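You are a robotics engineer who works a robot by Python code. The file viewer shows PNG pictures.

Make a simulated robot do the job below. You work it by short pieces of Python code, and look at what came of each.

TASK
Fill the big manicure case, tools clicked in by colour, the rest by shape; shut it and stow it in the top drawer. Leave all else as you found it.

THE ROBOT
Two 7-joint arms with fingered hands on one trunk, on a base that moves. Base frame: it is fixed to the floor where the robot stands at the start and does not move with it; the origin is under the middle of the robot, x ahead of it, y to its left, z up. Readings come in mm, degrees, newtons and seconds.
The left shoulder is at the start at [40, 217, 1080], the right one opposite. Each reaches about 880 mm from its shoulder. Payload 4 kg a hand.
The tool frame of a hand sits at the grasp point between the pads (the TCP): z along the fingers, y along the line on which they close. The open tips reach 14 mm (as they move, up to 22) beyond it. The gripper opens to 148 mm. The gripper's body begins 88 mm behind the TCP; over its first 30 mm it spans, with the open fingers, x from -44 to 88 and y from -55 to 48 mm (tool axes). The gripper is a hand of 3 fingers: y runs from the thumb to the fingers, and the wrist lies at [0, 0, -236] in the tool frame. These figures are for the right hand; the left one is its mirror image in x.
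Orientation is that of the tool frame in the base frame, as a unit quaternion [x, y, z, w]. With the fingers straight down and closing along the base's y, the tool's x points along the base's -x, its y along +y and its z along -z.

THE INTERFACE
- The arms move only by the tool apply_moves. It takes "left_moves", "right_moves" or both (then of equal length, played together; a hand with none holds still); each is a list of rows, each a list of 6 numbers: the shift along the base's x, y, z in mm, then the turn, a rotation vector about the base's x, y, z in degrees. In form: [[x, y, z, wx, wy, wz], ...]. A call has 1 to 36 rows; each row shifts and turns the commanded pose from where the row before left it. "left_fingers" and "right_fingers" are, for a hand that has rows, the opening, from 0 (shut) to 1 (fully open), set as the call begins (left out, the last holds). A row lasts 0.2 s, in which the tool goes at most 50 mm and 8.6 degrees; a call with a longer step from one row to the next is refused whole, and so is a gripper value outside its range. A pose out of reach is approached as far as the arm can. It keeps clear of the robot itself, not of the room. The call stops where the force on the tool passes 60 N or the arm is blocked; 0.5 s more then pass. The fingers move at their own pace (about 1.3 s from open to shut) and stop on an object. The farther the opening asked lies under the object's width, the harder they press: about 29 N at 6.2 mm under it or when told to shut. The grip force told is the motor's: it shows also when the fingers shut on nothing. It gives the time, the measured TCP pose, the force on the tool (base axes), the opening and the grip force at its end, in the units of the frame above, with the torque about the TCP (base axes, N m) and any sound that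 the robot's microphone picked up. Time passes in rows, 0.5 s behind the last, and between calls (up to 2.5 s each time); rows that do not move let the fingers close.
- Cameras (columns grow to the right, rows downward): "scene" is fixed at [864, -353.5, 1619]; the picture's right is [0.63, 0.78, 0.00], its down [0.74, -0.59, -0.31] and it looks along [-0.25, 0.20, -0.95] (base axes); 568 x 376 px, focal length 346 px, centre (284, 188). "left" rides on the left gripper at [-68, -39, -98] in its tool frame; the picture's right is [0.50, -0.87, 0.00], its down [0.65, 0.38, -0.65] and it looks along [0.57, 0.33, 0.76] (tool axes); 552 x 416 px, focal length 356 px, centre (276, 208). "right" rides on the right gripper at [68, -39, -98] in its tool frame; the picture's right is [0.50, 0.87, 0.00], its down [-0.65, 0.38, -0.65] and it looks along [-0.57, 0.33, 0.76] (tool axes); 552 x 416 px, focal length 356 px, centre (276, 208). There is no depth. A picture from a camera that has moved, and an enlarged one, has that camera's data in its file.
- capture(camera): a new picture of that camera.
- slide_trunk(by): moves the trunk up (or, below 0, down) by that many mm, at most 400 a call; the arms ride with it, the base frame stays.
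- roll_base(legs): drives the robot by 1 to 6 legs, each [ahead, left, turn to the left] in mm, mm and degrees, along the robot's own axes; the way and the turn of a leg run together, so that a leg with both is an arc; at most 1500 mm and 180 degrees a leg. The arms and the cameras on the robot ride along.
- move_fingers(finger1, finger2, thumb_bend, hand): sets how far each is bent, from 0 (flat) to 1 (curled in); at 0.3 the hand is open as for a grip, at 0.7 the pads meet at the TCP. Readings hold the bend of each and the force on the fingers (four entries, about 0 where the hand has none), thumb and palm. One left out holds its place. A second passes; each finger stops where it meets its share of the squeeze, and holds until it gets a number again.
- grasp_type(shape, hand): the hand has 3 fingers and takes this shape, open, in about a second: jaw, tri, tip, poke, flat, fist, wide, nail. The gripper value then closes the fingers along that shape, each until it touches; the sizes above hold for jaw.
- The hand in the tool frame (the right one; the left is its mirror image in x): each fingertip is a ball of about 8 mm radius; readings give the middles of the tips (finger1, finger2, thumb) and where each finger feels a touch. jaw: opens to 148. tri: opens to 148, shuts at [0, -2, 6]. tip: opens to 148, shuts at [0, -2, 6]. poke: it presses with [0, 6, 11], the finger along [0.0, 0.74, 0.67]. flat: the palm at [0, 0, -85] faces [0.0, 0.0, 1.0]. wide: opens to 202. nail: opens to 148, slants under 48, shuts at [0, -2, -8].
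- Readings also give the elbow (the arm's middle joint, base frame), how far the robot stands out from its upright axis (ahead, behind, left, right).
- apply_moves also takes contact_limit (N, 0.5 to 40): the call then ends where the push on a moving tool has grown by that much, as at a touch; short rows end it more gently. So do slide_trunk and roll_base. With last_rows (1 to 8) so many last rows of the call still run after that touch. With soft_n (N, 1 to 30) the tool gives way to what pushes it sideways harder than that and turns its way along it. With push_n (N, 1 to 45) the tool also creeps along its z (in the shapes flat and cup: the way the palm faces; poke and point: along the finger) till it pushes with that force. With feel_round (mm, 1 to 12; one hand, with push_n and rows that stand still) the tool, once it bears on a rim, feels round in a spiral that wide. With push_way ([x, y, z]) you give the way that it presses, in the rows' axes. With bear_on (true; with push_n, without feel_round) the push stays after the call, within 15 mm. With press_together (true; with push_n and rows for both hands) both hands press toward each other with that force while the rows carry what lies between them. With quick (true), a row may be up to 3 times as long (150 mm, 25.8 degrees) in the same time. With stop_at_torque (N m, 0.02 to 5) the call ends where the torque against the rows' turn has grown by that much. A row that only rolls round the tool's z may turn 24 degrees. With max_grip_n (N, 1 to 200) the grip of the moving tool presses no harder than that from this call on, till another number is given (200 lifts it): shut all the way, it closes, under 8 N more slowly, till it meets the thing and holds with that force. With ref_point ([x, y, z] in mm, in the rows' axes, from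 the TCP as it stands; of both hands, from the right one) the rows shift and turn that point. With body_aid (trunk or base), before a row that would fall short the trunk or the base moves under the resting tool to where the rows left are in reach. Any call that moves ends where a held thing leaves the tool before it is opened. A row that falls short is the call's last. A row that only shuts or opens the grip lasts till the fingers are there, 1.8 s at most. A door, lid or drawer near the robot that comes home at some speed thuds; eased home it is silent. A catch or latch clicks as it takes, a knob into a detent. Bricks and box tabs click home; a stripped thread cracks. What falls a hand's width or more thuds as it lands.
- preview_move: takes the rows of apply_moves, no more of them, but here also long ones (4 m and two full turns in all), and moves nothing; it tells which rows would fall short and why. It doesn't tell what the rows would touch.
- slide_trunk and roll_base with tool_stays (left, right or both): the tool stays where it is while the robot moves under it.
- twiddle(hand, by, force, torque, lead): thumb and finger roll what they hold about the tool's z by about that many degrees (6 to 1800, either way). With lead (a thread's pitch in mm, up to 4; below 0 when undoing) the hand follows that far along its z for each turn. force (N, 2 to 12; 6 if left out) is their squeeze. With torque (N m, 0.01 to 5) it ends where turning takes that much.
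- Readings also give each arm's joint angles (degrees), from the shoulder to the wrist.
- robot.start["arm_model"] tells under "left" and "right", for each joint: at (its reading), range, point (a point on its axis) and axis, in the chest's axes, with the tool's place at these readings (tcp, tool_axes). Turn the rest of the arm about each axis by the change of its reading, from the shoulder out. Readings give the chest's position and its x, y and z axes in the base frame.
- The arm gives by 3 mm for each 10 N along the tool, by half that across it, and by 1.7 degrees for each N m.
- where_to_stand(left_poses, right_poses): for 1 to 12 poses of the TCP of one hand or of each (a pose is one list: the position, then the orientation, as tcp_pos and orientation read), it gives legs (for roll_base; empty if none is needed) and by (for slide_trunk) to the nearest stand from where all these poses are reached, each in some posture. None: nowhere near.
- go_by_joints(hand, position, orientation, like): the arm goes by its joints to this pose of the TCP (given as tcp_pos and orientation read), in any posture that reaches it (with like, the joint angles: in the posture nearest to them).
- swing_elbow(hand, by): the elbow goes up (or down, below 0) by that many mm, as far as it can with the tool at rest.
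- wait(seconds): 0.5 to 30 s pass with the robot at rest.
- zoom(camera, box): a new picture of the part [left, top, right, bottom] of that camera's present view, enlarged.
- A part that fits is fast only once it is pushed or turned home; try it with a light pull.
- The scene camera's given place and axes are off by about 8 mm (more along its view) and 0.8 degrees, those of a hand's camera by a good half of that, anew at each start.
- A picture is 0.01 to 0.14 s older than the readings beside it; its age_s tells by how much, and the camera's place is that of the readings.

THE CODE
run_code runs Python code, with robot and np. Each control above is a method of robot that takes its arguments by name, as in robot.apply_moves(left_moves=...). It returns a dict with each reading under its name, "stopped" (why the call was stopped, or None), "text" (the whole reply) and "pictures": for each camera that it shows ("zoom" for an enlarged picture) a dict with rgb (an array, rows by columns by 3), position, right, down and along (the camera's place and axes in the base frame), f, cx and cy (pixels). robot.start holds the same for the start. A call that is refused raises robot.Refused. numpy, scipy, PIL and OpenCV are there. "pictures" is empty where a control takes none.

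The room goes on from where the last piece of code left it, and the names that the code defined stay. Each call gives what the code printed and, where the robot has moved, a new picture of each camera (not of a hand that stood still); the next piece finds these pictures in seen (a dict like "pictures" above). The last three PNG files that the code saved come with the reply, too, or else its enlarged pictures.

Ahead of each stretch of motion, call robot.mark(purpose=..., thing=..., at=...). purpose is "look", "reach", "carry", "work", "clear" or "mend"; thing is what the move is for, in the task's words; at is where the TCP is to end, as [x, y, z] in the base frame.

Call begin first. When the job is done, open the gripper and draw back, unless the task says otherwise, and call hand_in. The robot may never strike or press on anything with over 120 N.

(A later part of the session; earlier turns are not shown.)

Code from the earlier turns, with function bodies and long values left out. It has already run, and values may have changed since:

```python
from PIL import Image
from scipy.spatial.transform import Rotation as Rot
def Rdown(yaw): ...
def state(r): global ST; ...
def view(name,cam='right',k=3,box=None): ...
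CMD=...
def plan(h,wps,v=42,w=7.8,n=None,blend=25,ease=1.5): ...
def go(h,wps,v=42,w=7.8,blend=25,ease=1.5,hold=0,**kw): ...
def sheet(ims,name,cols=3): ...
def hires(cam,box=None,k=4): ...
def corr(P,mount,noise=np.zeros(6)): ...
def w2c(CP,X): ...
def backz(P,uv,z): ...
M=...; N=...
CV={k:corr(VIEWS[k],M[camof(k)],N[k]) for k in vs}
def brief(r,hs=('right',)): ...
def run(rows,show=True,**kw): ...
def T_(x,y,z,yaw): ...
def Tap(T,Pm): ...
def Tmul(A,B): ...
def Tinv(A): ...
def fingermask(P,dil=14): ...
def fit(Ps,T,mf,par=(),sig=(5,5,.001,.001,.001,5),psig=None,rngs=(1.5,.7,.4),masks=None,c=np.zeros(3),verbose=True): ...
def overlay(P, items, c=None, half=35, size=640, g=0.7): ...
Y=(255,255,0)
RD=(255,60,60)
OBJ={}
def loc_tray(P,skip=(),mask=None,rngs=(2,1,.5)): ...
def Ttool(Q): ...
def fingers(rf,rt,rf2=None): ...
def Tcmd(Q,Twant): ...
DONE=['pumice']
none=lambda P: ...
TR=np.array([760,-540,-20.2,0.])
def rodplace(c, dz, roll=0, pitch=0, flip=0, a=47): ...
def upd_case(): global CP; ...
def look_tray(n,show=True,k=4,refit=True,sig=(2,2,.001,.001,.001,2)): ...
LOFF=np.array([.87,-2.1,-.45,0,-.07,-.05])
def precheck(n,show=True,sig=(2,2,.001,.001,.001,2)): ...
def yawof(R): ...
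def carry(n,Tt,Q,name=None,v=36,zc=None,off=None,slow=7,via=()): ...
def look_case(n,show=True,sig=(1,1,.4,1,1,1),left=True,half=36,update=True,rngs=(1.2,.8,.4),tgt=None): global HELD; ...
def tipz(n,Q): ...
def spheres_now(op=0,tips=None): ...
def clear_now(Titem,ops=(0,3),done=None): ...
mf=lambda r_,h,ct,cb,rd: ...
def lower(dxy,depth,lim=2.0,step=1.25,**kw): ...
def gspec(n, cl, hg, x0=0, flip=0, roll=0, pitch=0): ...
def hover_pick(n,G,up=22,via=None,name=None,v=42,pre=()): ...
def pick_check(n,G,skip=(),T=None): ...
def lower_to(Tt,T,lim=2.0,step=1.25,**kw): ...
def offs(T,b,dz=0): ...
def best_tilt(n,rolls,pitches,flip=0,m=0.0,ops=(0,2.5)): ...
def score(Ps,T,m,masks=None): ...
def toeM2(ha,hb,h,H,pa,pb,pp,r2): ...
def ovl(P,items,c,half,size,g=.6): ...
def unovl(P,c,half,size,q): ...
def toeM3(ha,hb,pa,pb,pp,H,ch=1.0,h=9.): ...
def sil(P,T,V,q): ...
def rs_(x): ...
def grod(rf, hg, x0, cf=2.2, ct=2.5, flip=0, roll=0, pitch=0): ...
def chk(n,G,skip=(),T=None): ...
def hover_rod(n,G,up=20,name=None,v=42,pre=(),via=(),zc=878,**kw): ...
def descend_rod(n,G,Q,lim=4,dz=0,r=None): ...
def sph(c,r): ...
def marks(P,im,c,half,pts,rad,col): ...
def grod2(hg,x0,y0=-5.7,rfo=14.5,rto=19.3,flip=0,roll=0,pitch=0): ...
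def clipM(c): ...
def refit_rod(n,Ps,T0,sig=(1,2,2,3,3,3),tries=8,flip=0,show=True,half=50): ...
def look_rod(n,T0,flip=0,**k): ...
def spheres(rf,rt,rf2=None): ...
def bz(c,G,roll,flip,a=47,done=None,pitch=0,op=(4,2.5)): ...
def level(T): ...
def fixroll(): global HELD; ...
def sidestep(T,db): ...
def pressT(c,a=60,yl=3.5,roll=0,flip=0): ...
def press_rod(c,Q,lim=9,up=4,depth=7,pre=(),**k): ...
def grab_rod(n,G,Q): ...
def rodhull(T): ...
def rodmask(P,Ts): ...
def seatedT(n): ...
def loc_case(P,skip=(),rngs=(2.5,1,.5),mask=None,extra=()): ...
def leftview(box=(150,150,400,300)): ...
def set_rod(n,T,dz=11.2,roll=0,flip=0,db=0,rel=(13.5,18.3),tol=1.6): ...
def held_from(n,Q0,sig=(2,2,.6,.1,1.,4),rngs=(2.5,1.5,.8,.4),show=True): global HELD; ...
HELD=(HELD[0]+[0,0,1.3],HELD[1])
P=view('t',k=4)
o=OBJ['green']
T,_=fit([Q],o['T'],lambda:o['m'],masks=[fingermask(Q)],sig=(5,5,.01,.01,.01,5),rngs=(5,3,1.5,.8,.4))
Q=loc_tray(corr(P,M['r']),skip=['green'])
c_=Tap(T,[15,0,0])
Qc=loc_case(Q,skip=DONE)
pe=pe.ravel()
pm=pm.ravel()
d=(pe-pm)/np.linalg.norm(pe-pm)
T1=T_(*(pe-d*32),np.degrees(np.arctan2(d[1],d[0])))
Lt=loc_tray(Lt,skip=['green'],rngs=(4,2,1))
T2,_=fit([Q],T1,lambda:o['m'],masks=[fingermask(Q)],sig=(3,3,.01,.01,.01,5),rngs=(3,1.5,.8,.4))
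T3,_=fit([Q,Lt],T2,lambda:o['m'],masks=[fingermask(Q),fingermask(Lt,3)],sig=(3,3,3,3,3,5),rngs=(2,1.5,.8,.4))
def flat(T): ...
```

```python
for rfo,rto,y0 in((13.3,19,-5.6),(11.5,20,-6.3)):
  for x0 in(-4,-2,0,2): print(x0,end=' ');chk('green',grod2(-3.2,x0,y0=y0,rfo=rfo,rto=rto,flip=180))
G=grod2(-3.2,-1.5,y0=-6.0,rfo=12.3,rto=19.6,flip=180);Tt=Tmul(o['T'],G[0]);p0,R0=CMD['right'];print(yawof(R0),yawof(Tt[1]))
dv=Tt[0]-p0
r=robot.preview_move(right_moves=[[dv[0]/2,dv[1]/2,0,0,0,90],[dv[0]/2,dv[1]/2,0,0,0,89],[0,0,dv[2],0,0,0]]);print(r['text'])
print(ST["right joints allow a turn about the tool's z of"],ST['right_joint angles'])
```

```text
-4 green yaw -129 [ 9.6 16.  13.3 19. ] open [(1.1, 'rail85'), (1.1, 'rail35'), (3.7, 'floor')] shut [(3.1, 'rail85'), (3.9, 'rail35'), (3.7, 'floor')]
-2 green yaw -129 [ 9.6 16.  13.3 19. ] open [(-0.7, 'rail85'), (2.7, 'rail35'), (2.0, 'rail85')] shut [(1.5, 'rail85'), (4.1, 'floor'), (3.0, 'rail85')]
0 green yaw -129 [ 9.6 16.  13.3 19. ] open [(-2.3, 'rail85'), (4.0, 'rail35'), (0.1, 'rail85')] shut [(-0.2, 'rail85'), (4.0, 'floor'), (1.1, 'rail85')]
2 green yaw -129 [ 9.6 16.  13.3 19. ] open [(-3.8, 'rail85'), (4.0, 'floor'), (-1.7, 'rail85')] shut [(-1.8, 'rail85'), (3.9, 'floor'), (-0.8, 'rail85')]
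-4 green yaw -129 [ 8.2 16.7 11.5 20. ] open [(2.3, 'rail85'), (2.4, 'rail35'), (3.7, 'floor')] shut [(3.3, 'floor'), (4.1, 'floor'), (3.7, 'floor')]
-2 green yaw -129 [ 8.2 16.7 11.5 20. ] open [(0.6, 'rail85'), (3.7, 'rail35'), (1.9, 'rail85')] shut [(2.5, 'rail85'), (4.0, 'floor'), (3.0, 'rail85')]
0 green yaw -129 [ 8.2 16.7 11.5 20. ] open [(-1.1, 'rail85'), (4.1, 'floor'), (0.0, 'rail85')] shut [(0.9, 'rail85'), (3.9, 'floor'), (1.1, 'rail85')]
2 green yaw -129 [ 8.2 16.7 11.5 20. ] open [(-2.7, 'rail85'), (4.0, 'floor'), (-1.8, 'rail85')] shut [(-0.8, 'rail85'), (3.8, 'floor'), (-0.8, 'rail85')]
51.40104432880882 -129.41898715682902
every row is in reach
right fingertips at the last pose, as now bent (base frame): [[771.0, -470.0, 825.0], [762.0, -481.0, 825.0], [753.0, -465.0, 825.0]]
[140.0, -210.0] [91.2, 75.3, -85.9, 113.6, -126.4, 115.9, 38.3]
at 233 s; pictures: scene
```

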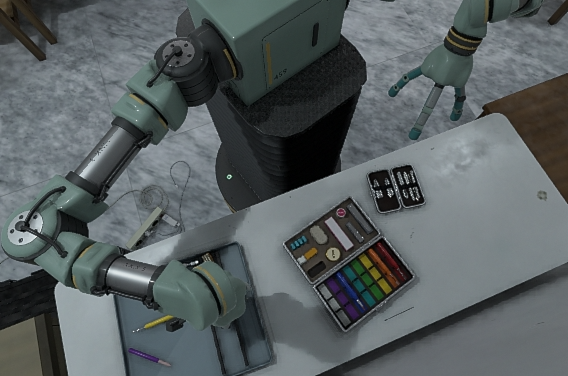

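```python
G=grod2(-3.2,-3.3,y0=-5.8,rfo=12.8,rto=19.3,flip=180);o['T']=level(T3)
Tt=Tmul(flat(o['T']),G[0]);Tt=(Tmul(o['T'],G[0])[0],Tt[1]);OFF=np.array([0.5,-1.5,0.])
robot.mark(purpose='mend',thing='green tool',at=(Tt[0]-OFF).tolist())
p0,R0=CMD['right'];dv=Tt[0]-OFF+[0,0,17]-p0;ang=(yawof(Tt[1])-yawof(R0))%360;print(dv,ang)
w=np.array([.5,1,1,1,1,1,1,1,.8,.4]);w/=w.sum();zt=R0.apply([0,0,-1.])
rows=np.c_[np.outer(w,dv),np.outer(w*ang,zt)]
try: run({'right':rows},right_fingers=float(2*(12.8-8)/148))
except robot.Refused as e: print('refused',e)
```

```text
[-18.14 -25.53 -23.24] 179.17996851436214
refused row 1 steps farther than a row can; nothing moved
at 233 s; pictures: scene
```

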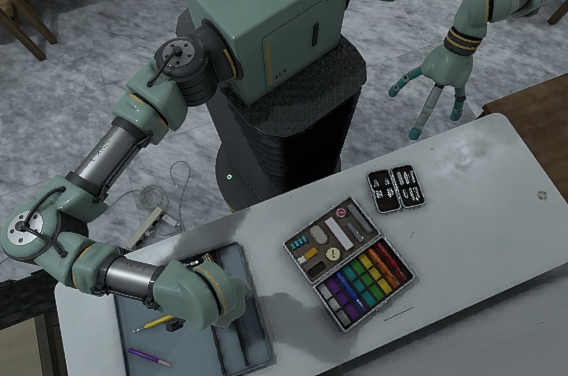

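```python
a_=[6,8.4,8.4];b_=[8.4,4.5];mid=(ang-sum(a_)-sum(b_))/7
rows=[np.r_[dv*[f,f,g],zt*a] for f,g,a in zip((.3,.4,.3),(0,.2,.3),a_)]+[np.r_[0,0,0,zt*mid]]*7+[np.r_[0,0,dv[2]*g,zt*a] for g,a in zip((.32,.18),b_)]
run({'right':np.array(rows)},right_fingers=float(2*(12.8-8)/148))
fingers(G[3],G[4])
P=view('t',k=4);Q=loc_tray(corr(P,M['r']),skip=['green'],rngs=(3,2,1,.5));CV['t11']=Q;print('tool-cmd',Ttool(Q)[0]-CMD['right'][0])
Lt=view('lt','left',k=6,box=[70,235,250,310]);Lt=loc_tray(corr(Lt,M['l'],LOFF*[1,1,1,0,0,0]+[0,1,.4,0,0,0]),skip=['green'],rngs=(2,1))
T3,_=fit([Q,Lt],o['T'],lambda:o['m'],masks=[fingermask(Q),fingermask(Lt,3)],sig=(2,2,1,1,1,3),rngs=(2.5,1.5,.8,.4))
sheet([overlay(Q,[(T3,o['m'],Y)],Tap(T3,[0,0,0]),60,700),overlay(Lt,[(T3,o['m'],Y)],Tap(T3,[0,0,0]),70,700)],'a.png',2)
```

```text
right t 236.4 tcp [ 762.22 -472.18  848.64] err [-1.34 -0.8  -1.41] rot [0.2  0.48 0.92] F [0.7, -0.1, -0.5] gap 9.5 grip 0.1 stopped None
   tips [[11.1, 7.3, 5.9], [-11.1, 5.8, 5.6], [-0.7, -12.8, 6.0]] ff [0.1, 0.1, 0.0, 0.1, 0.0, 0.0]
right t 237.4 tcp [ 762.6  -472.17  848.55] err [-0.96 -0.8  -1.5 ] rot [0.19 0.49 0.85] F [0.07, -0.12, 0.12] gap 15.0 grip 0.1 stopped None
   tips [[11.1, 7.3, 5.9], [-11.1, 5.8, 5.6], [0.0, -21.3, 6.1]] ff [0.0, 0.1, 0.0, 0.0, 0.1, 0.1]
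loc tray [-0.74 -0.84  0.7 ] [-0.    0.1  -0.01]
tool-cmd [-1.52 -1.64 -0.81]
loc tray [-0.29  1.12  1.43] [-0.06  0.24 -0.01]
fit [ 761.87 -467.82  827.68] ypr [51.17  2.9  -0.47] d [ 0.3  -1.06 -2.21 -0.34 -0.33  0.61] par [] n 261 med 0.11
at 237 s; pictures: scene, right, a.png
```

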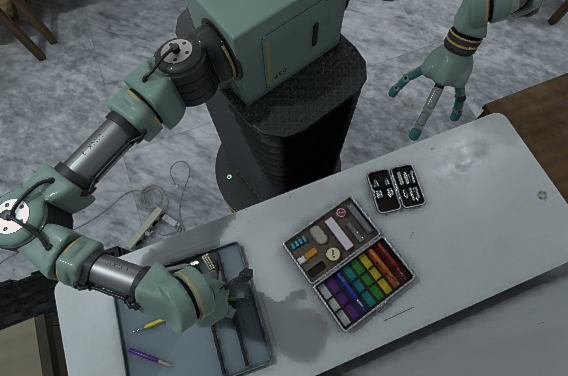

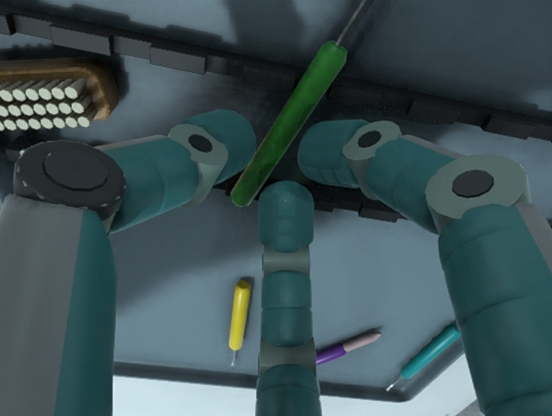

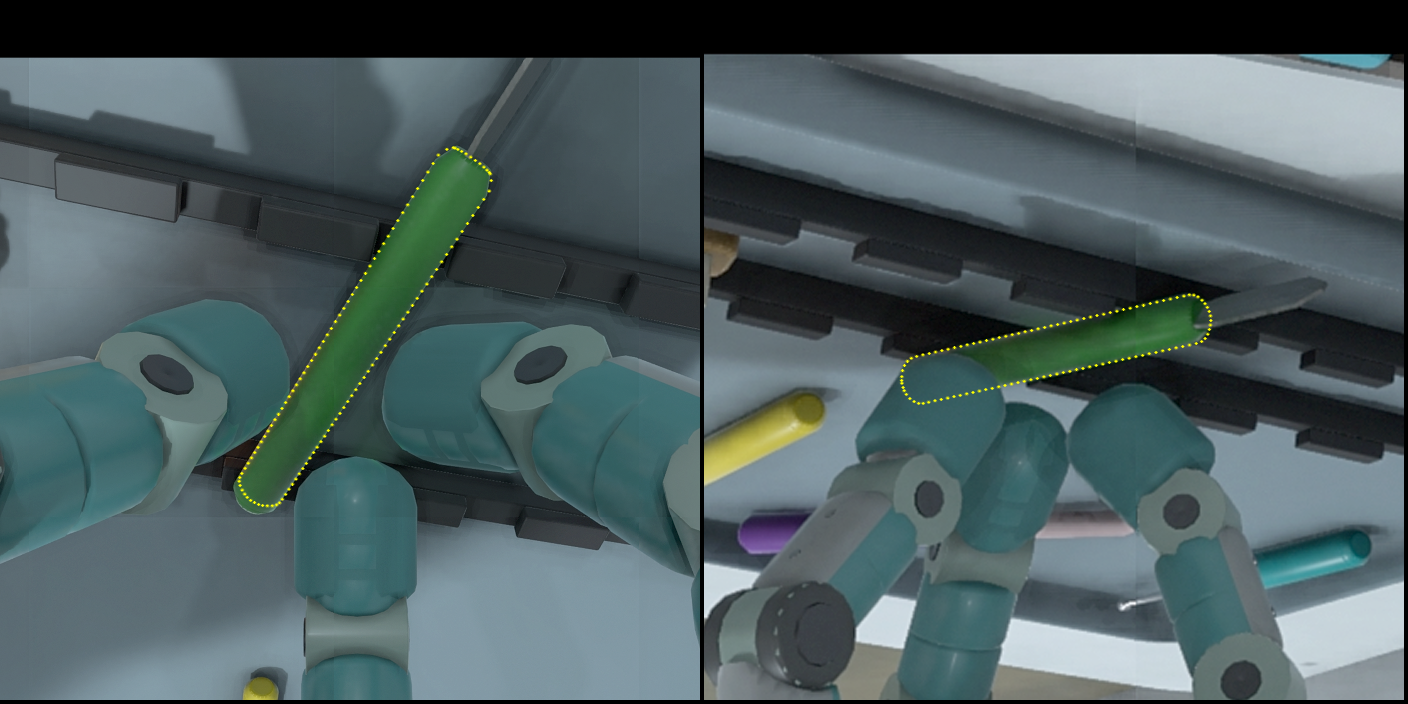

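```python
T0_=(np.r_[T3[0][:2],829.9],Rot.from_euler('ZYX',[51,3.3,0],degrees=True))
T3,_=fit([Q],T0_,lambda:o['m'],masks=[fingermask(Q)],sig=(3,3,.3,.3,.3,3),rngs=(2.5,1.5,.8,.4));o['T']=level(T3)
print(w2c(TR,Tap(T3,np.array([[-34,0,0],[0,0,0],[34,0,0],[63,0,0.]]))))
sheet([overlay(Q,[(T3,o['m'],Y)],Tap(T3,[0,0,0]),60,560)]+[overlay(Q,[(OBJ[n]['T'],OBJ[n]['m'],Y)],Tap(OBJ[n]['T'],[10,0,0]),60,560) for n in('yellow','purple','teal')],'a.png',2)
chk('green',G)
```

```text
fit [ 761.41 -467.01  830.48] ypr [50.83  3.52 -0.01] d [-0.47  0.81  0.58 -0.17  0.13 -0.17] par [] n 146 med 0.02
[[-37.33  35.05]
 [-26.3   67.14]
 [-15.26  99.24]
 [ -5.85 126.61]]
green yaw -129 [ 9.2 16.2 12.8 19.3] open [(1.2, 'rail85'), (2.2, 'rail35'), (3.7, 'rail85')] shut [(3.3, 'rail85'), (4.8, 'floor'), (4.2, 'floor')]
at 237 s; pictures: a.png
```

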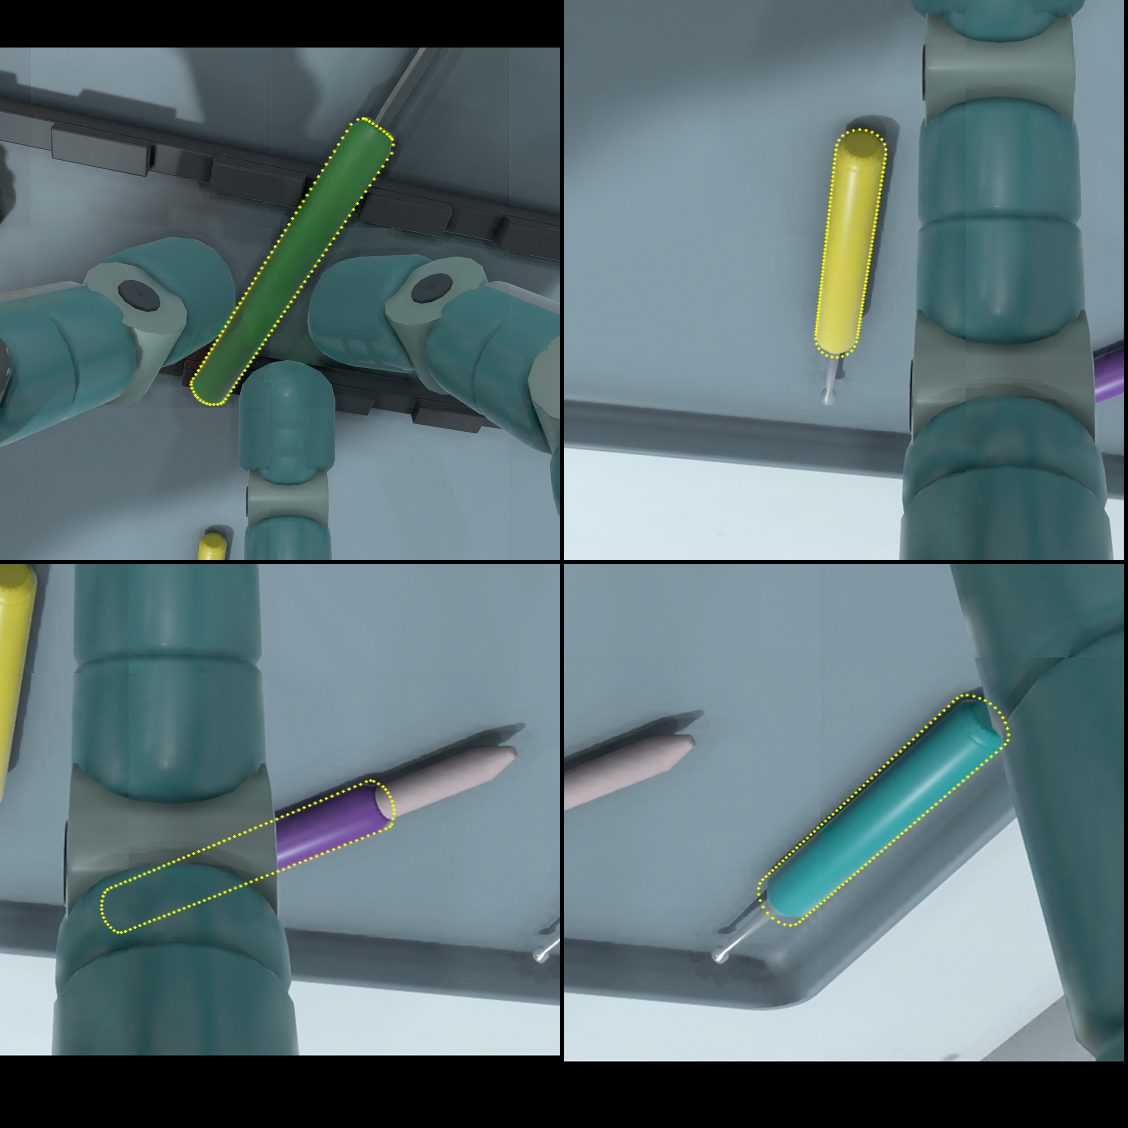

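```python
o['T']=(o['T'][0]-[0,0,.3],o['T'][1])
descend_rod('green',G,Q,lim=3)
Q=look_tray('green',refit=False);print(Tap(Tinv(OBJ['green']['T']),Tap(Ttool(Q),np.array(ST['right_fingertips']))).round(1).tolist())
```

```text
right t 238.7 tcp [ 764.98 -473.04  833.74] err [-0.48 -1.59 -0.45] rot [0.25 0.48 1.03] F [0.6, -1.0, -0.7] gap 15.1 grip 0.1 stopped None
   tips [[11.1, 7.3, 5.9], [-11.1, 5.8, 5.6], [0.0, -21.3, 6.1]] ff [0.0, 0.0, 0.1, 0.0, 0.1, 0.1]
loc tray [-1.24 -0.27  0.64] [ 0.01  0.01 -0.07]
tool-cmd [-1.61 -1.9   0.21]
fit [ 761.23 -467.22  830.18] ypr [50.83  3.52 -0.  ] d [-0.18 -0.21  0.    0.   -0.    0.  ] par [] n 126 med 0.02
[[7.5, -13.1, -1.9], [-14.7, -11.7, -1.6], [-3.7, 15.4, -2.1]]
at 239 s; pictures: scene, right, a.png
```

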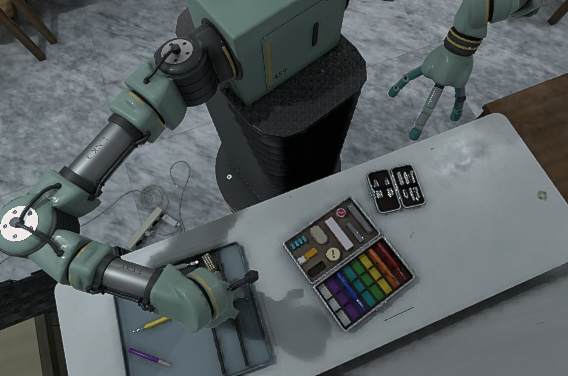

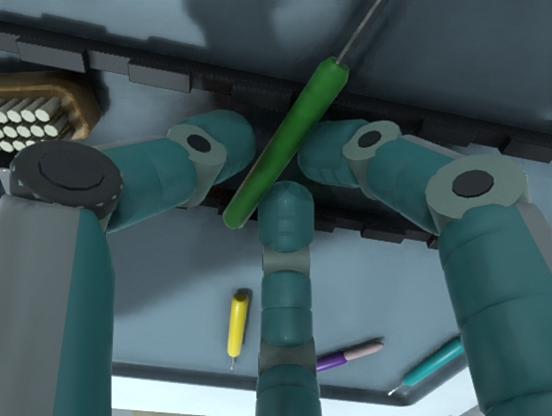

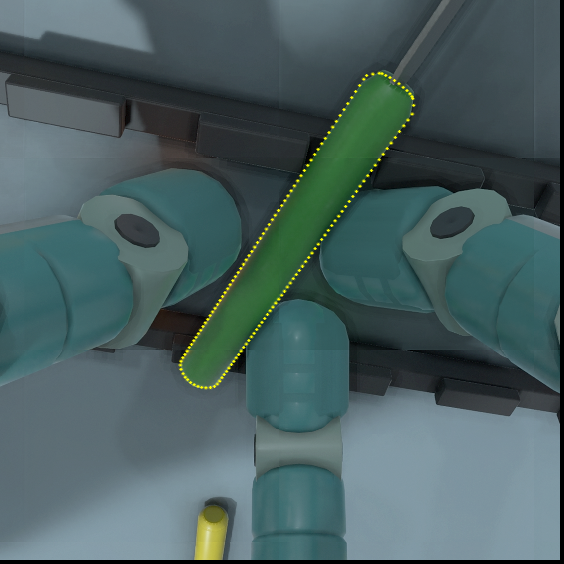

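```python
d=CMD['right'][1].apply([0,-.6,1.4])
run({'right':[np.r_[d*.6,0,0,0],np.r_[d*.4,0,0,0]]},contact_limit=3,max_grip_n=10)
fingers(5.0,12.3)
P=view('t',k=4);Q=loc_tray(corr(P,M['r']),skip=['green']);Q=held_from('green',Q)
```

```text
right t 239.5 tcp [ 762.47 -472.36  832.36] err [-2.48 -1.24 -0.42] rot [0.23 0.49 1.03] F [0.6, -0.6, 0.1] gap 15.1 grip 0.0 stopped None
   tips [[11.1, 7.3, 5.9], [-11.1, 5.8, 5.6], [0.0, -21.3, 6.1]] ff [0.0, 0.1, 0.0, 0.0, 0.0, 0.0]
right t 240.8 tcp [ 762.48 -472.44  832.04] err [-2.46 -1.32 -0.74] rot [0.25 0.49 1.05] F [-0.03, 0.02, -0.07] gap 6.0 grip 10.0 stopped None
   tips [[8.3, 5.6, 7.3], [-6.0, 5.5, 5.3], [0.5, -13.7, 6.5]] ff [5.3, 5.4, 0.1, 0.0, 8.7, 0.1]
  >> right_touch: [[7.3, -0.1, 6.0], [-5.0, 0.0, 5.1], [0.4, -9.7, 3.5]]
loc tray [ 0.57 -0.48  0.22] [-0.03  0.09 -0.04]
fit [ 761.55 -467.73  831.51] ypr [50.99  4.19  0.81] d [ 0.14 -0.72  1.33 -0.02  1.05  0.11] par [] n 95 med 0.02
in tool [ 2.98 -4.55  0.52] ypr [  0.09  -0.73 180.  ] tips in thing [[5.4, -10.1, -6.7], [-8.9, -10.1, -4.9], [-2.4, 9.2, -6.0]]
at 241 s; pictures: scene, right, a.png
```

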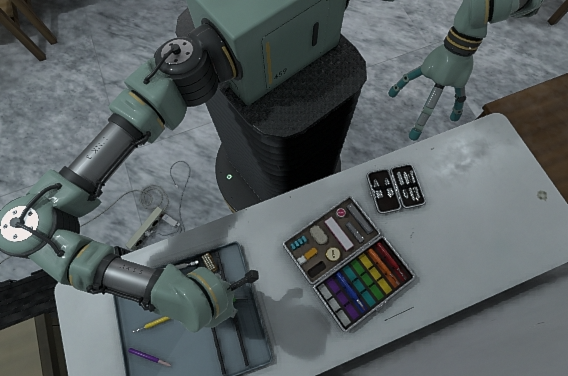

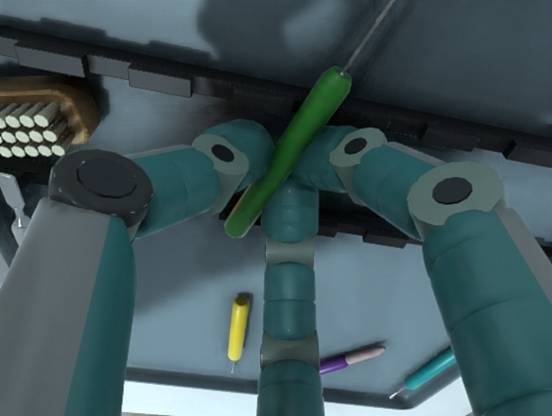

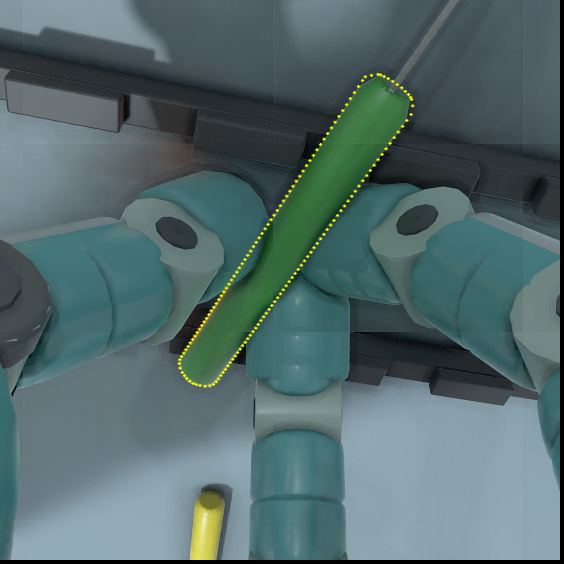

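```python
HELD=(HELD[0]+[0,0,1.5],HELD[1])
Tt=rodplace('green',17.5)
print([(dz,min(clear_now(rodplace('green',dz),(0,3)))) for dz in(12,13,14,15)])
r=carry('green',Tt,Q,'green tool',off=np.array([-1,-2,-1.]),zc=876)
if not r['stopped']:
    Q,T=look_case('green',sig=(1.5,1.5,1.5,.1,2,2),rngs=(2,1.2,.8,.4),half=45,tgt=Tt)
```

```text
[(12, (-1.5, 'clip')), (13, (-0.7, 'clip')), (14, (0.2, 'clip')), (15, (1.1, 'clip'))]
right t 245.1 tcp [ 915.73 -186.32  840.31] err [-2.4   0.49 -2.41] rot [ 0.29 -0.07  0.98] F [-0.4, -0.4, 0.3] gap 5.8 grip 10.1 stopped None
   tips [[8.9, 4.8, 5.7], [-6.0, 5.5, 5.3], [0.5, -13.7, 6.5]] ff [5.2, 5.4, 0.0, 0.1, 8.6, 0.1]
  >> right_touch: [[7.0, 0.6, 5.3], [-4.5, 0.7, 5.0], [0.3, -9.1, 3.5]]
loc case [ 1.9  -1.89 -0.05] [ 0.    0.09 -0.05] n 465 med 0.04
tool-cmd [-0.32 -1.45 -2.55]
loc case [-0.04 -0.34  0.06] [-0.03 -0.05  0.03] n 250 med 0.09
carried [ 0.66  0.58 15.96] ypr [-0.08 -0.19 -0.11] 
seen    [-0.19  0.41 16.85] ypr [ 0.48  0.1  -0.13]
target  [ 0.   0.  17.5] ypr [0. 0. 0.]
at 245 s; pictures: scene, right, a.png
```

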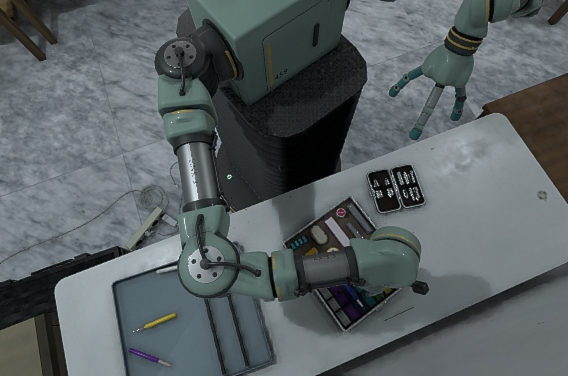

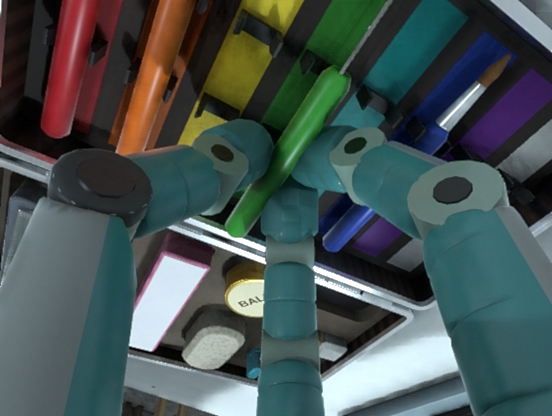

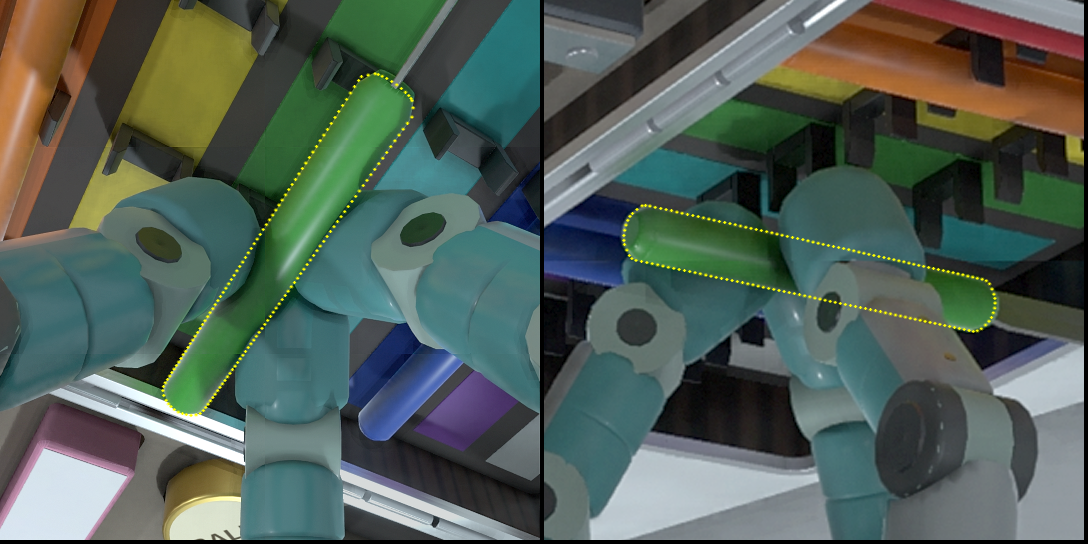

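```python
print([(dz,min(clear_now(rodplace('green',dz),(0,3)))) for dz in(13,14,15)])
Q,T,ok=set_rod('green',T,dz=14.2,rel=(14,18))
```

```text
[(13, (-1.4, 'clip')), (14, (-0.6, 'clip')), (15, (0.3, 'clip'))]
lower [ 0.13 -0.4  -2.66  0.13 -0.11 -0.48]
right t 246.1 tcp [ 916.29 -186.97  839.26] err [-1.97  0.24 -0.79] rot [0.23 0.1  1.1 ] F [-0.6, 0.0, -0.1] gap 5.8 grip 10.4 stopped None
   tips [[8.9, 4.8, 5.7], [-6.0, 5.5, 5.3], [0.5, -13.7, 6.5]] ff [5.4, 5.4, 0.1, 0.0, 9.3, 0.0]
  >> right_touch: [[7.0, 0.1, 5.3], [-5.4, -0.2, 5.5], [0.5, -9.1, 5.0]]
loc case [ 1.58 -1.84 -1.5 ] [0.12 0.1  0.09] n 461 med 0.04
tool-cmd [-0.27 -1.7  -2.33]
loc case [-0.24 -0.28 -0.01] [-0.02 -0.04  0.02] n 262 med 0.08
carried [ 0.06 -0.25 14.39] ypr [-0.03  0.15 -0.19] 
seen    [-0.11 -0.22 14.61] ypr [ 0.02 -0.03 -0.18]
target  [ 0.   0.  14.2] ypr [0. 0. 0.]
at the clips [[-2.1, -0.2, 0.4], [27.9, -0.2, 0.4]]
right t 247.5 tcp [ 916.12 -187.08  839.04] err [-2.14  0.14 -1.01] rot [0.23 0.09 1.11] F [-0.01, 0.01, 0.52] gap 14.1 grip 0.6 stopped None
   tips [[13.3, 8.3, 5.9], [-12.5, 8.0, 5.7], [0.5, -18.2, 5.5]] ff [0.0, 0.0, 0.0, 0.1, 0.8, 0.0]
  >> right_touch: [-, -, [-1.9, -22.4, 12.0]]
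loc case [ 1.61 -1.85 -1.49] [0.1  0.11 0.1 ] n 488 med 0.04
loc case [-0.2  -0.51 -0.29] [-0.03 -0.02  0.02] n 239 med 0.08
251 [-1.24 -0.11  0.74] ypr [ 0.28 -0.03 -0.05]
250 [-1.17 -0.1   0.76] ypr [ 0.26  0.05 -0.01]
at 247 s; pictures: scene, right, a.png
```

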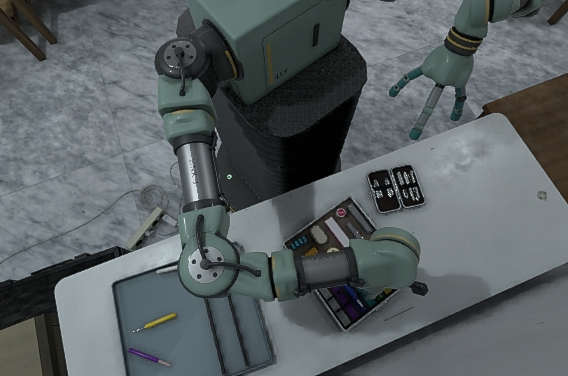

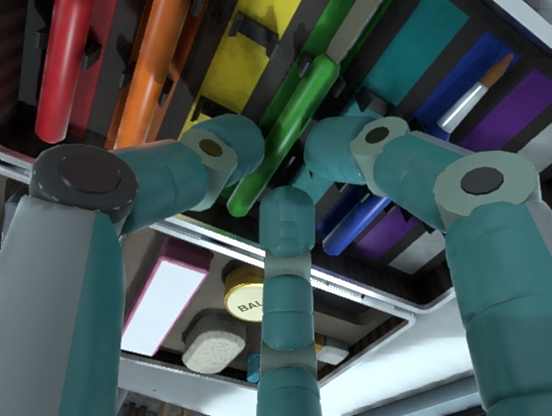

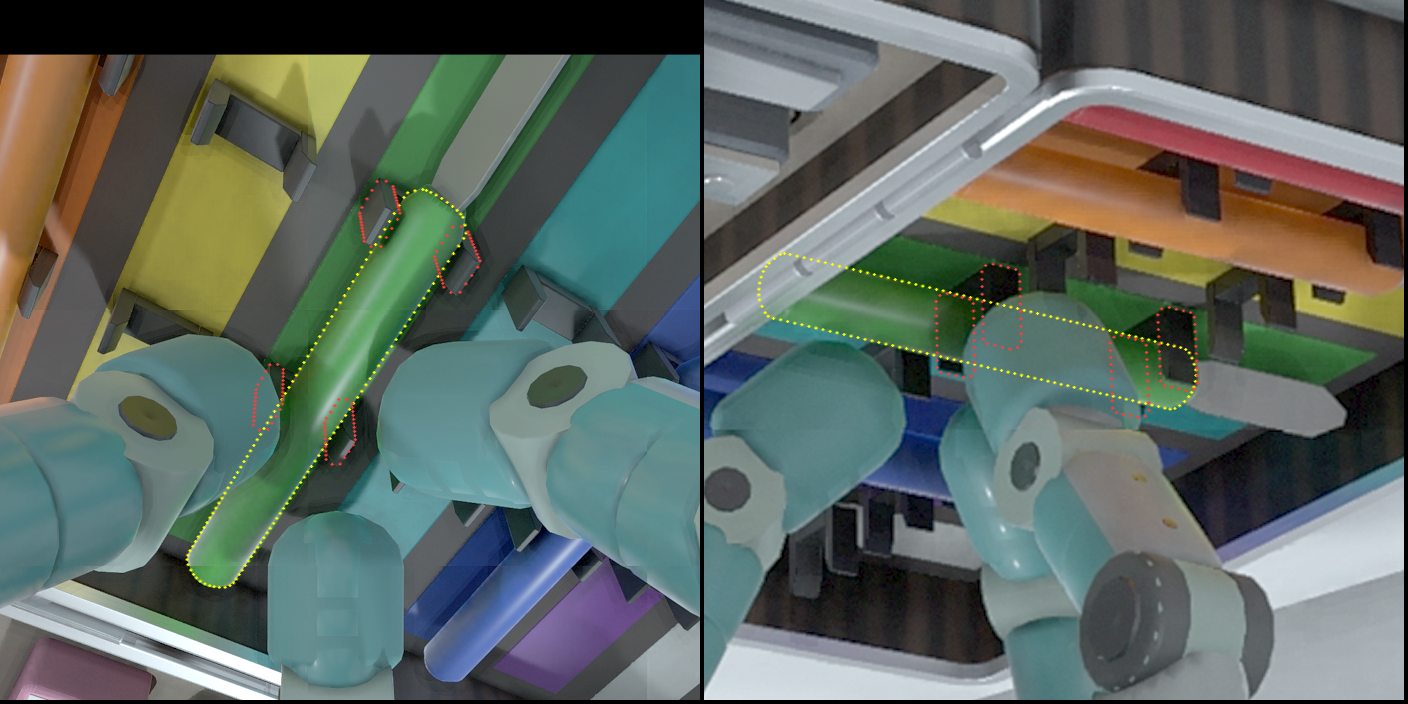

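```python
r=press_rod('green',Q,up=5,flip=180)
Q,T=look_rod('green',rodplace('green',1),sig=(1,1,2,.1,3,3),tries=4,show=False)
Image.fromarray(overlay(Q,[(T,OBJ['green']['m'],Y)],Tap(T,[12,0,0]),55,600)).save('a.png')
```

```text
right t 250.3 tcp [ 932.54 -180.7   841.95] err [0. 0. 0.] rot [ 0.14 -0.07  0.85] F [0.0, -0.8, 2.4] gap 0.2 grip 9.7 stopped stopped in row 11 (right hand): the force on the tool changed by as much as was asked; the commanded pose now lies on the row's line, as far along as the tool got
   tips [[4.6, 3.1, 7.2], [-5.3, 2.9, 6.2], [-0.4, -7.4, 5.7]] ff [0.0, 0.0, 0.0, 0.0, 0.0, 0.1]
  >> heard: snap
  >> stopped in row 11 (right hand): the force on the tool changed by as much as was asked; the commanded pose now lies on the row's line, as far along as the tool got
loc case [ 2.22 -1.59 -1.29] [0.05 0.   0.09] n 537 med 0.04
loc case [ 0.14 -0.39 -0.28] [-0.02 -0.04  0.04] n 251 med 0.09
180 [-0.7  -0.24  0.45] ypr [-0.37  2.16 -0.06]
179 [-1.16 -0.04  1.18] ypr [ 0.38 -0.2   0.01]
at 250 s; pictures: scene, right, a.png
```

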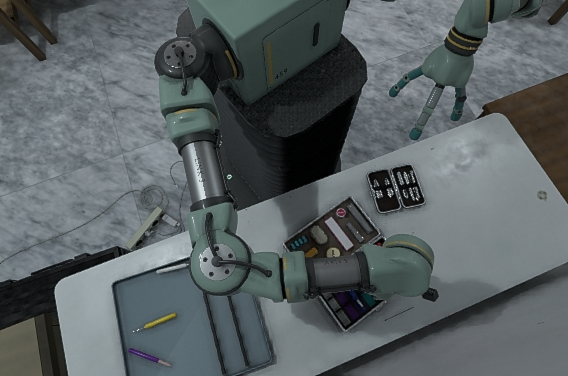

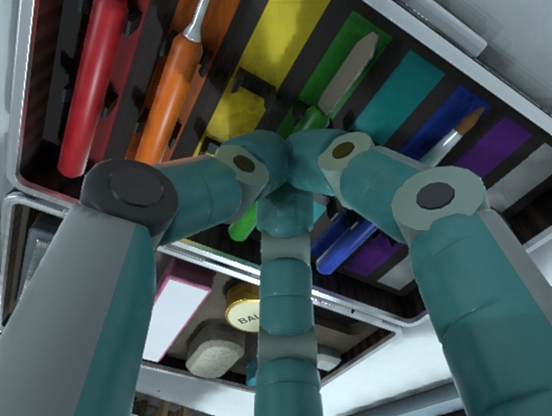

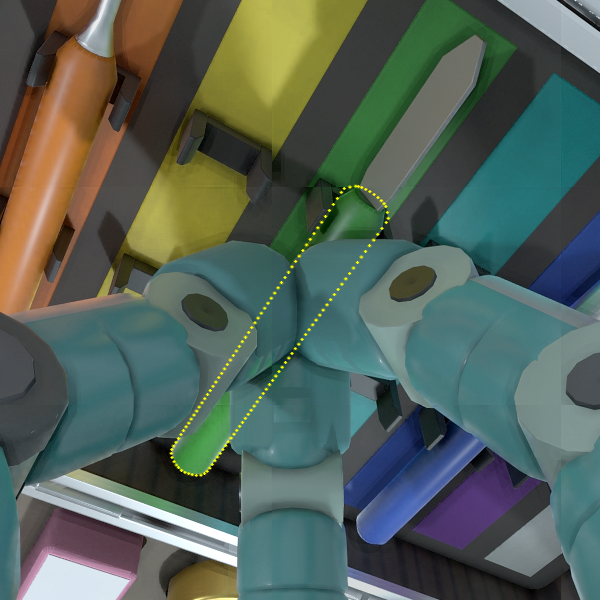

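```python
DONE.append('green');OBJ['green']['on']=0
o=OBJ['yellow'];o['T']=flat(o['T']);Rh=Rdown(o['T'][1].as_euler('ZYX',degrees=True)[0]+180)
pt=Tap(o['T'],[2,0,0])-Rh.apply([0,-4.2,0]);pt[2]=846
robot.mark(purpose='reach',thing='yellow tool',at=[pt[0],pt[1],820])
p0=CMD['right'][0]
go('right',[([p0[0],p0[1]-6,872],None),([p0[0]-20,p0[1]-50,882],Rdown(166))],v=30,ease=1,blend=15)
r=state(robot.grasp_type(shape='nail',hand='right'));brief(r)
rows=plan('right',[([pt[0],pt[1],882],Rh),(pt+[0,0,4],Rh)],v=42,blend=20,ease=2)
run({'right':np.r_[rows,[[0,0,-2.5,0,0,0],[0,0,-1.5,0,0,0]]]},right_fingers=19/148)
upd_case();Q=look_tray('yellow');CV['t12']=Q
```

```text
right t 251.8 tcp [ 912.66 -230.81  881.06] err [ 0.12 -0.11 -0.94] rot [0.43 0.17 0.96] F [0.2, -0.2, -0.2] gap 0.2 grip 9.9 stopped None
   tips [[4.6, 3.1, 7.2], [-5.3, 2.9, 6.2], [-0.4, -7.4, 5.7]] ff [0.0, 0.0, 0.1, 0.0, 0.1, 0.0]
right t 252.7 tcp [ 912.4  -230.83  880.71] err [-0.14 -0.13 -1.29] rot [0.42 0.2  0.95] F [1.6, 0.7, -0.4] gap 139.5 grip 0.0 stopped None
   tips [[67.8, 38.1, 6.8], [-63.6, 36.7, 9.0], [0.0, -78.6, 6.4]] ff [0.0, 0.1, 0.0, 0.0, 0.1, 0.0]
right t 257.3 tcp [ 711.71 -596.59  846.02] err [0.31 0.15 0.02] rot [ 0.36 -0.19  1.04] F [0.0, 1.0, 0.2] gap 19.9 grip 0.0 stopped None
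   tips [[14.8, 9.5, -8.2], [-15.7, 8.9, -8.3], [0.1, -17.1, -7.4]] ff [0.0, 0.0, 0.1, 0.1, 0.0, 0.1]
case [ 872.74 -193.05   -3.82] moved [-0.01 -0.    0.  ] n 473 med 0.05
loc tray [-0.61 -0.25 -0.55] [ 0.02 -0.1  -0.04]
tool-cmd [-0.51 -0.14 -0.52]
fit [ 716.06 -595.78  822.23] ypr [-106.63   -0.     -0.  ] d [ 0.06  0.24  0.   -0.    0.    0.06] par [] n 97 med 0.06
at 257 s; pictures: scene, right, a.png
```

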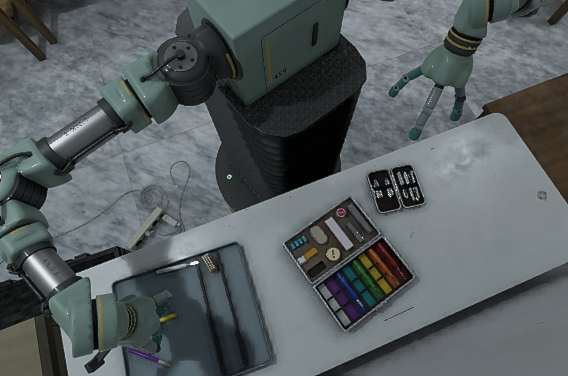

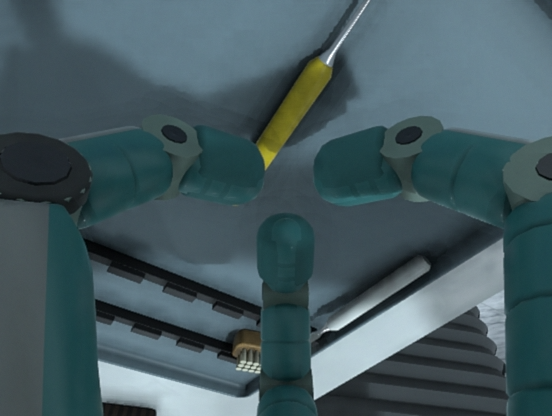

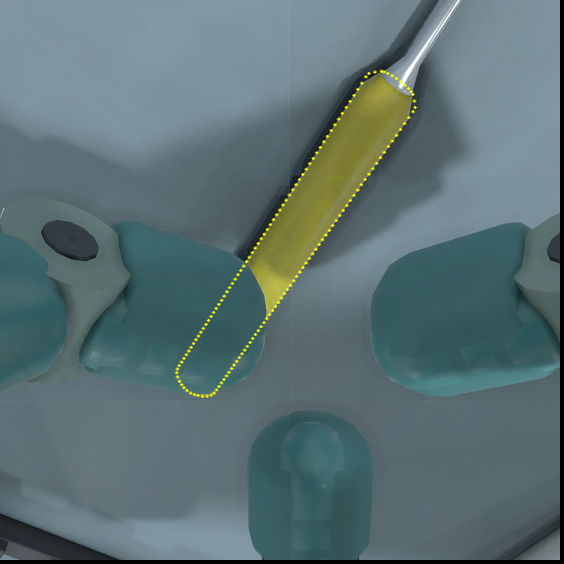

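```python
Lt=view('lt','left',k=6,box=[60,235,240,330]);Lt=loc_tray(corr(Lt,M['l'],LOFF*[1,1,1,0,0,0]+[0,1,.4,0,0,0]),rngs=(2,1))
Tk=Ttool(Q)
im1=overlay(Lt,[(Tk,[sph(t,8) for t in ST['right_fingertips']],Y),(OBJ['yellow']['T'],OBJ['yellow']['m'],RD)],Tap(Tk,[0,0,-5]),65,800)
ow=OBJ['white'];ow['m']=OBJ['yellow']['m'];ow['T']=(ow['T'][0],ow['T'][1])
Ps=corr(hires('scene',[100,230,290,376],5),M['s'],N['s'])
Vs=[Q,CV['t9'],CV['t5'],Ps]
Tw,_=fit(Vs,ow['T'],lambda:ow['m'],masks=[fingermask(v) for v in Vs[:3]]+[none(Ps)],sig=(3,3,3,4,4,3),rngs=(3,2,1.2,.6))
sheet([im1]+[overlay(v,[(Tw,ow['m'],Y)],Tap(Tw,[10,0,0]),65,800) for v in (Q,Ps)],'a.png',2)
print(w2c(TR,Tap(Tw,np.array([[-34,0,0],[0,0,0],[34,0,0],[63,0,0.]]))),Tap(Tw,np.array([[-34,0,0],[34,0,0.]]))[:,2])
```

```text
loc tray [-1.73  1.68 -0.2 ] [ 0.13 -0.02 -0.16]
fit [ 637.63 -516.49  824.85] ypr [63.96 -4.81 -3.78] d [ 0.39  0.56  0.35  2.7  -5.49 -0.92] par [] n 451 med 0.08
[[-128.82  -55.74]
 [-125.38  -22.04]
 [-121.93   11.67]
 [-118.99   40.41]] [822.  827.7]
at 257 s; pictures: a.png
```

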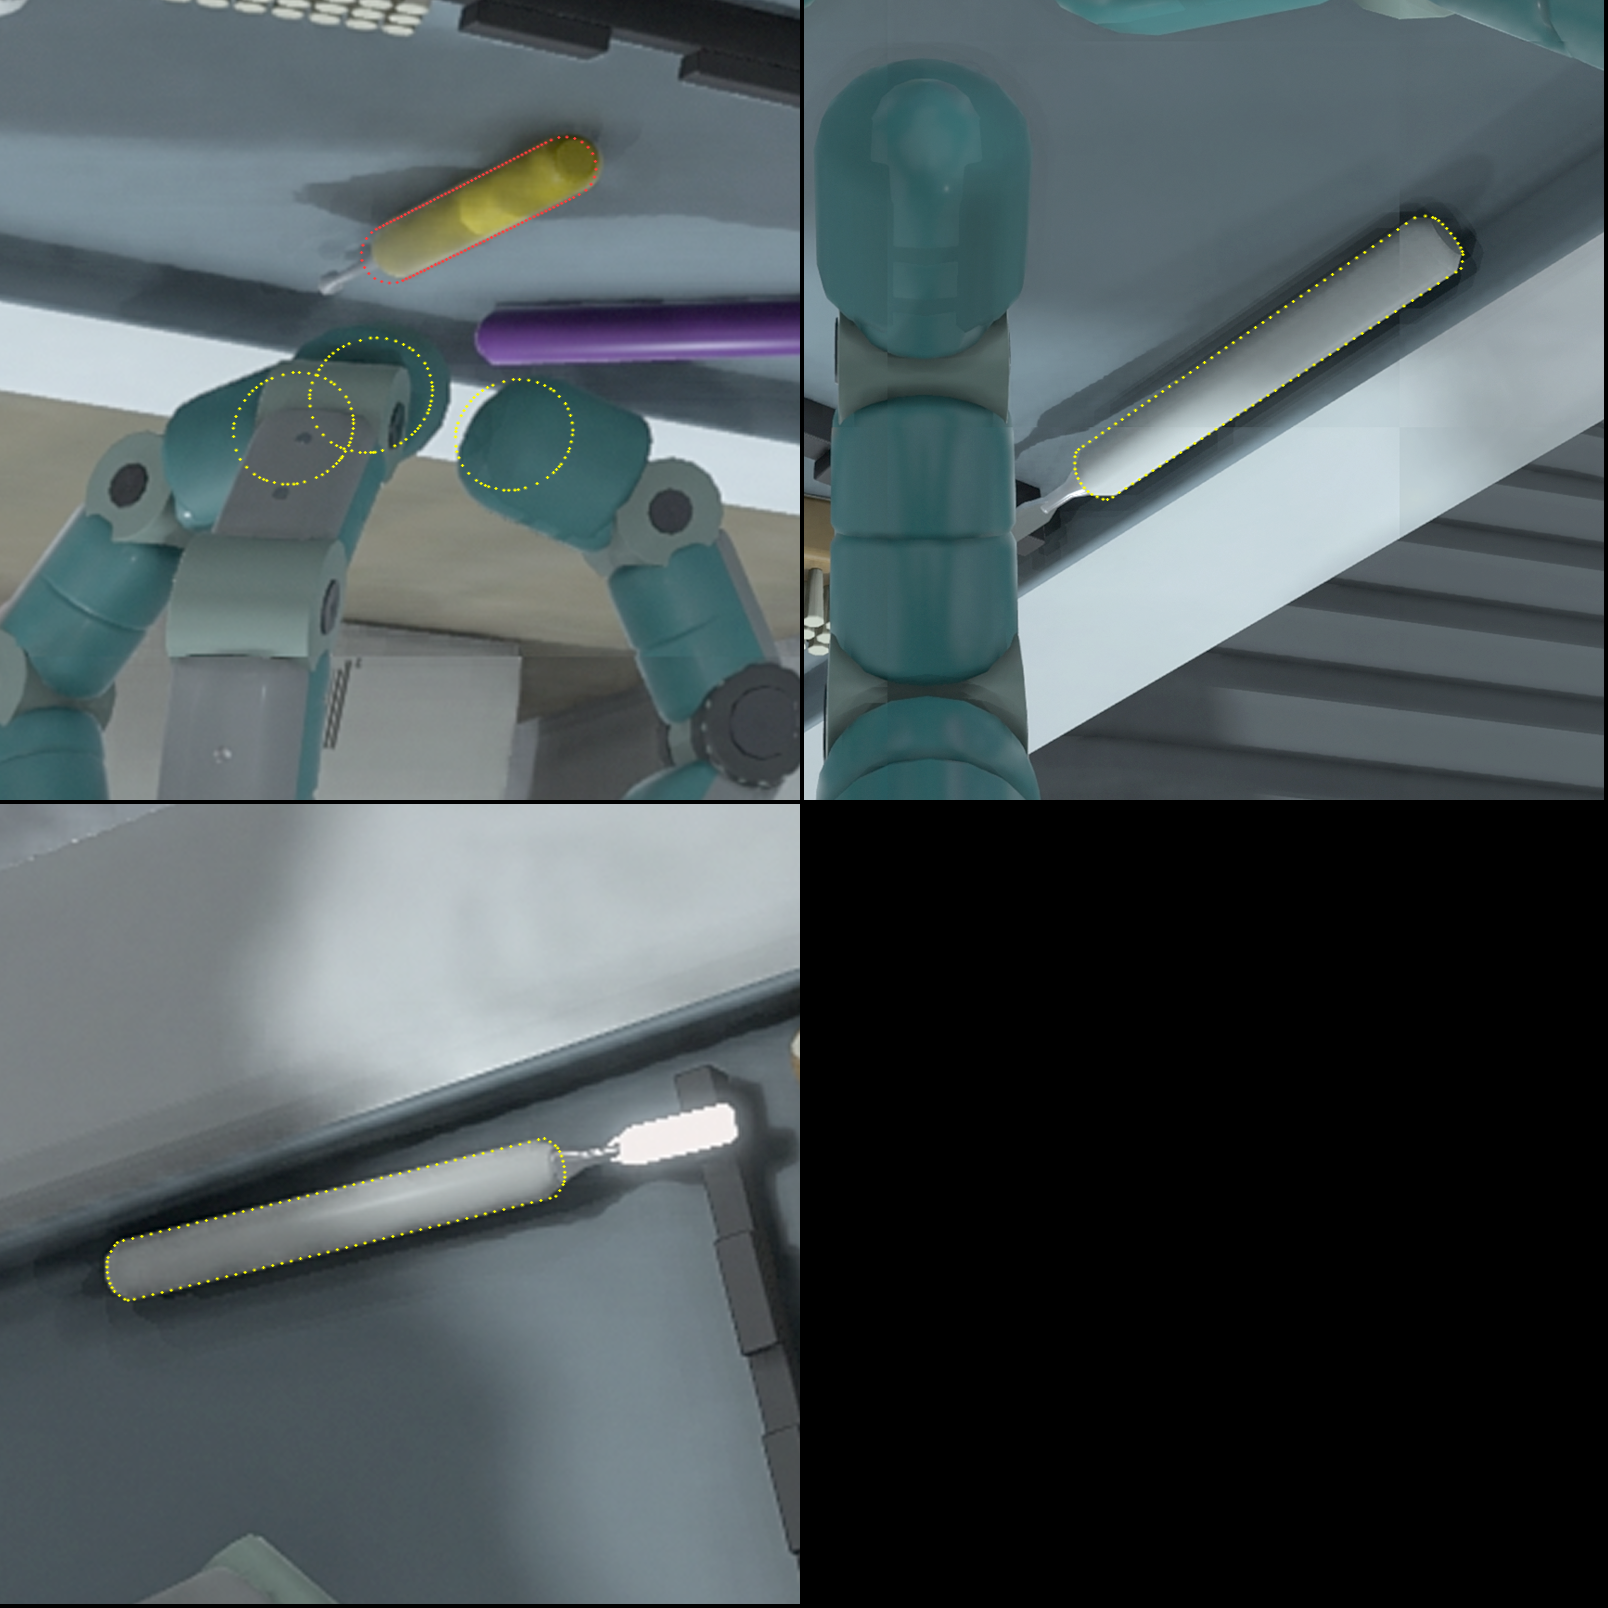

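```python
ow['T']=level(Tw)
def nailT(n,x0=2,flip=0,y0=-4.3,z=821.):
    T=flat(OBJ[n]['T']);R=Rdown(T[1].as_euler('ZYX',degrees=True)[0]+flip);p=Tap(T,[x0,0,0])-R.apply([0,y0,0]);p[2]=z;return (p,R)
def descend_to(Tt,Q,lim=3,**kw):
    p,R=Tcmd(Q,Tt);p0=CMD['right'][0]
    return run({'right':plan('right',[([p[0],p[1],p0[2]-6],R),(p,R)],v=5,w=4,blend=2,ease=0)},contact_limit=lim,**kw)
descend_to(nailT('yellow',2,180,z=820.5),Q)
Q=precheck('yellow')
```

```text
right t 259.0 tcp [ 711.44 -597.18  818.66] err [-0.43 -0.86 -2.36] rot [-0.02 -0.3   1.02] F [0.0, 0.5, -1.1] gap 19.9 grip 0.1 stopped None
   tips [[14.8, 9.5, -8.2], [-15.7, 8.9, -8.3], [0.1, -17.1, -7.4]] ff [0.0, 0.1, 0.0, 0.0, 0.1, 0.0]
loc tray [-0.81  0.27  1.16] [-0.09 -0.04  0.08]
fit [ 715.67 -595.76  822.23] ypr [-106.8   -0.    -0. ] d [-0.39  0.02  0.   -0.    0.   -0.16] par [] n 135 med 0.05
tool-cmd [-1.22 -0.4  -1.08] tips in thing [[17.2, -14.1, 5.9], [-13.3, -13.5, 5.9], [2.4, 12.5, 5.2]]
at 259 s; pictures: scene, right, a.png
```

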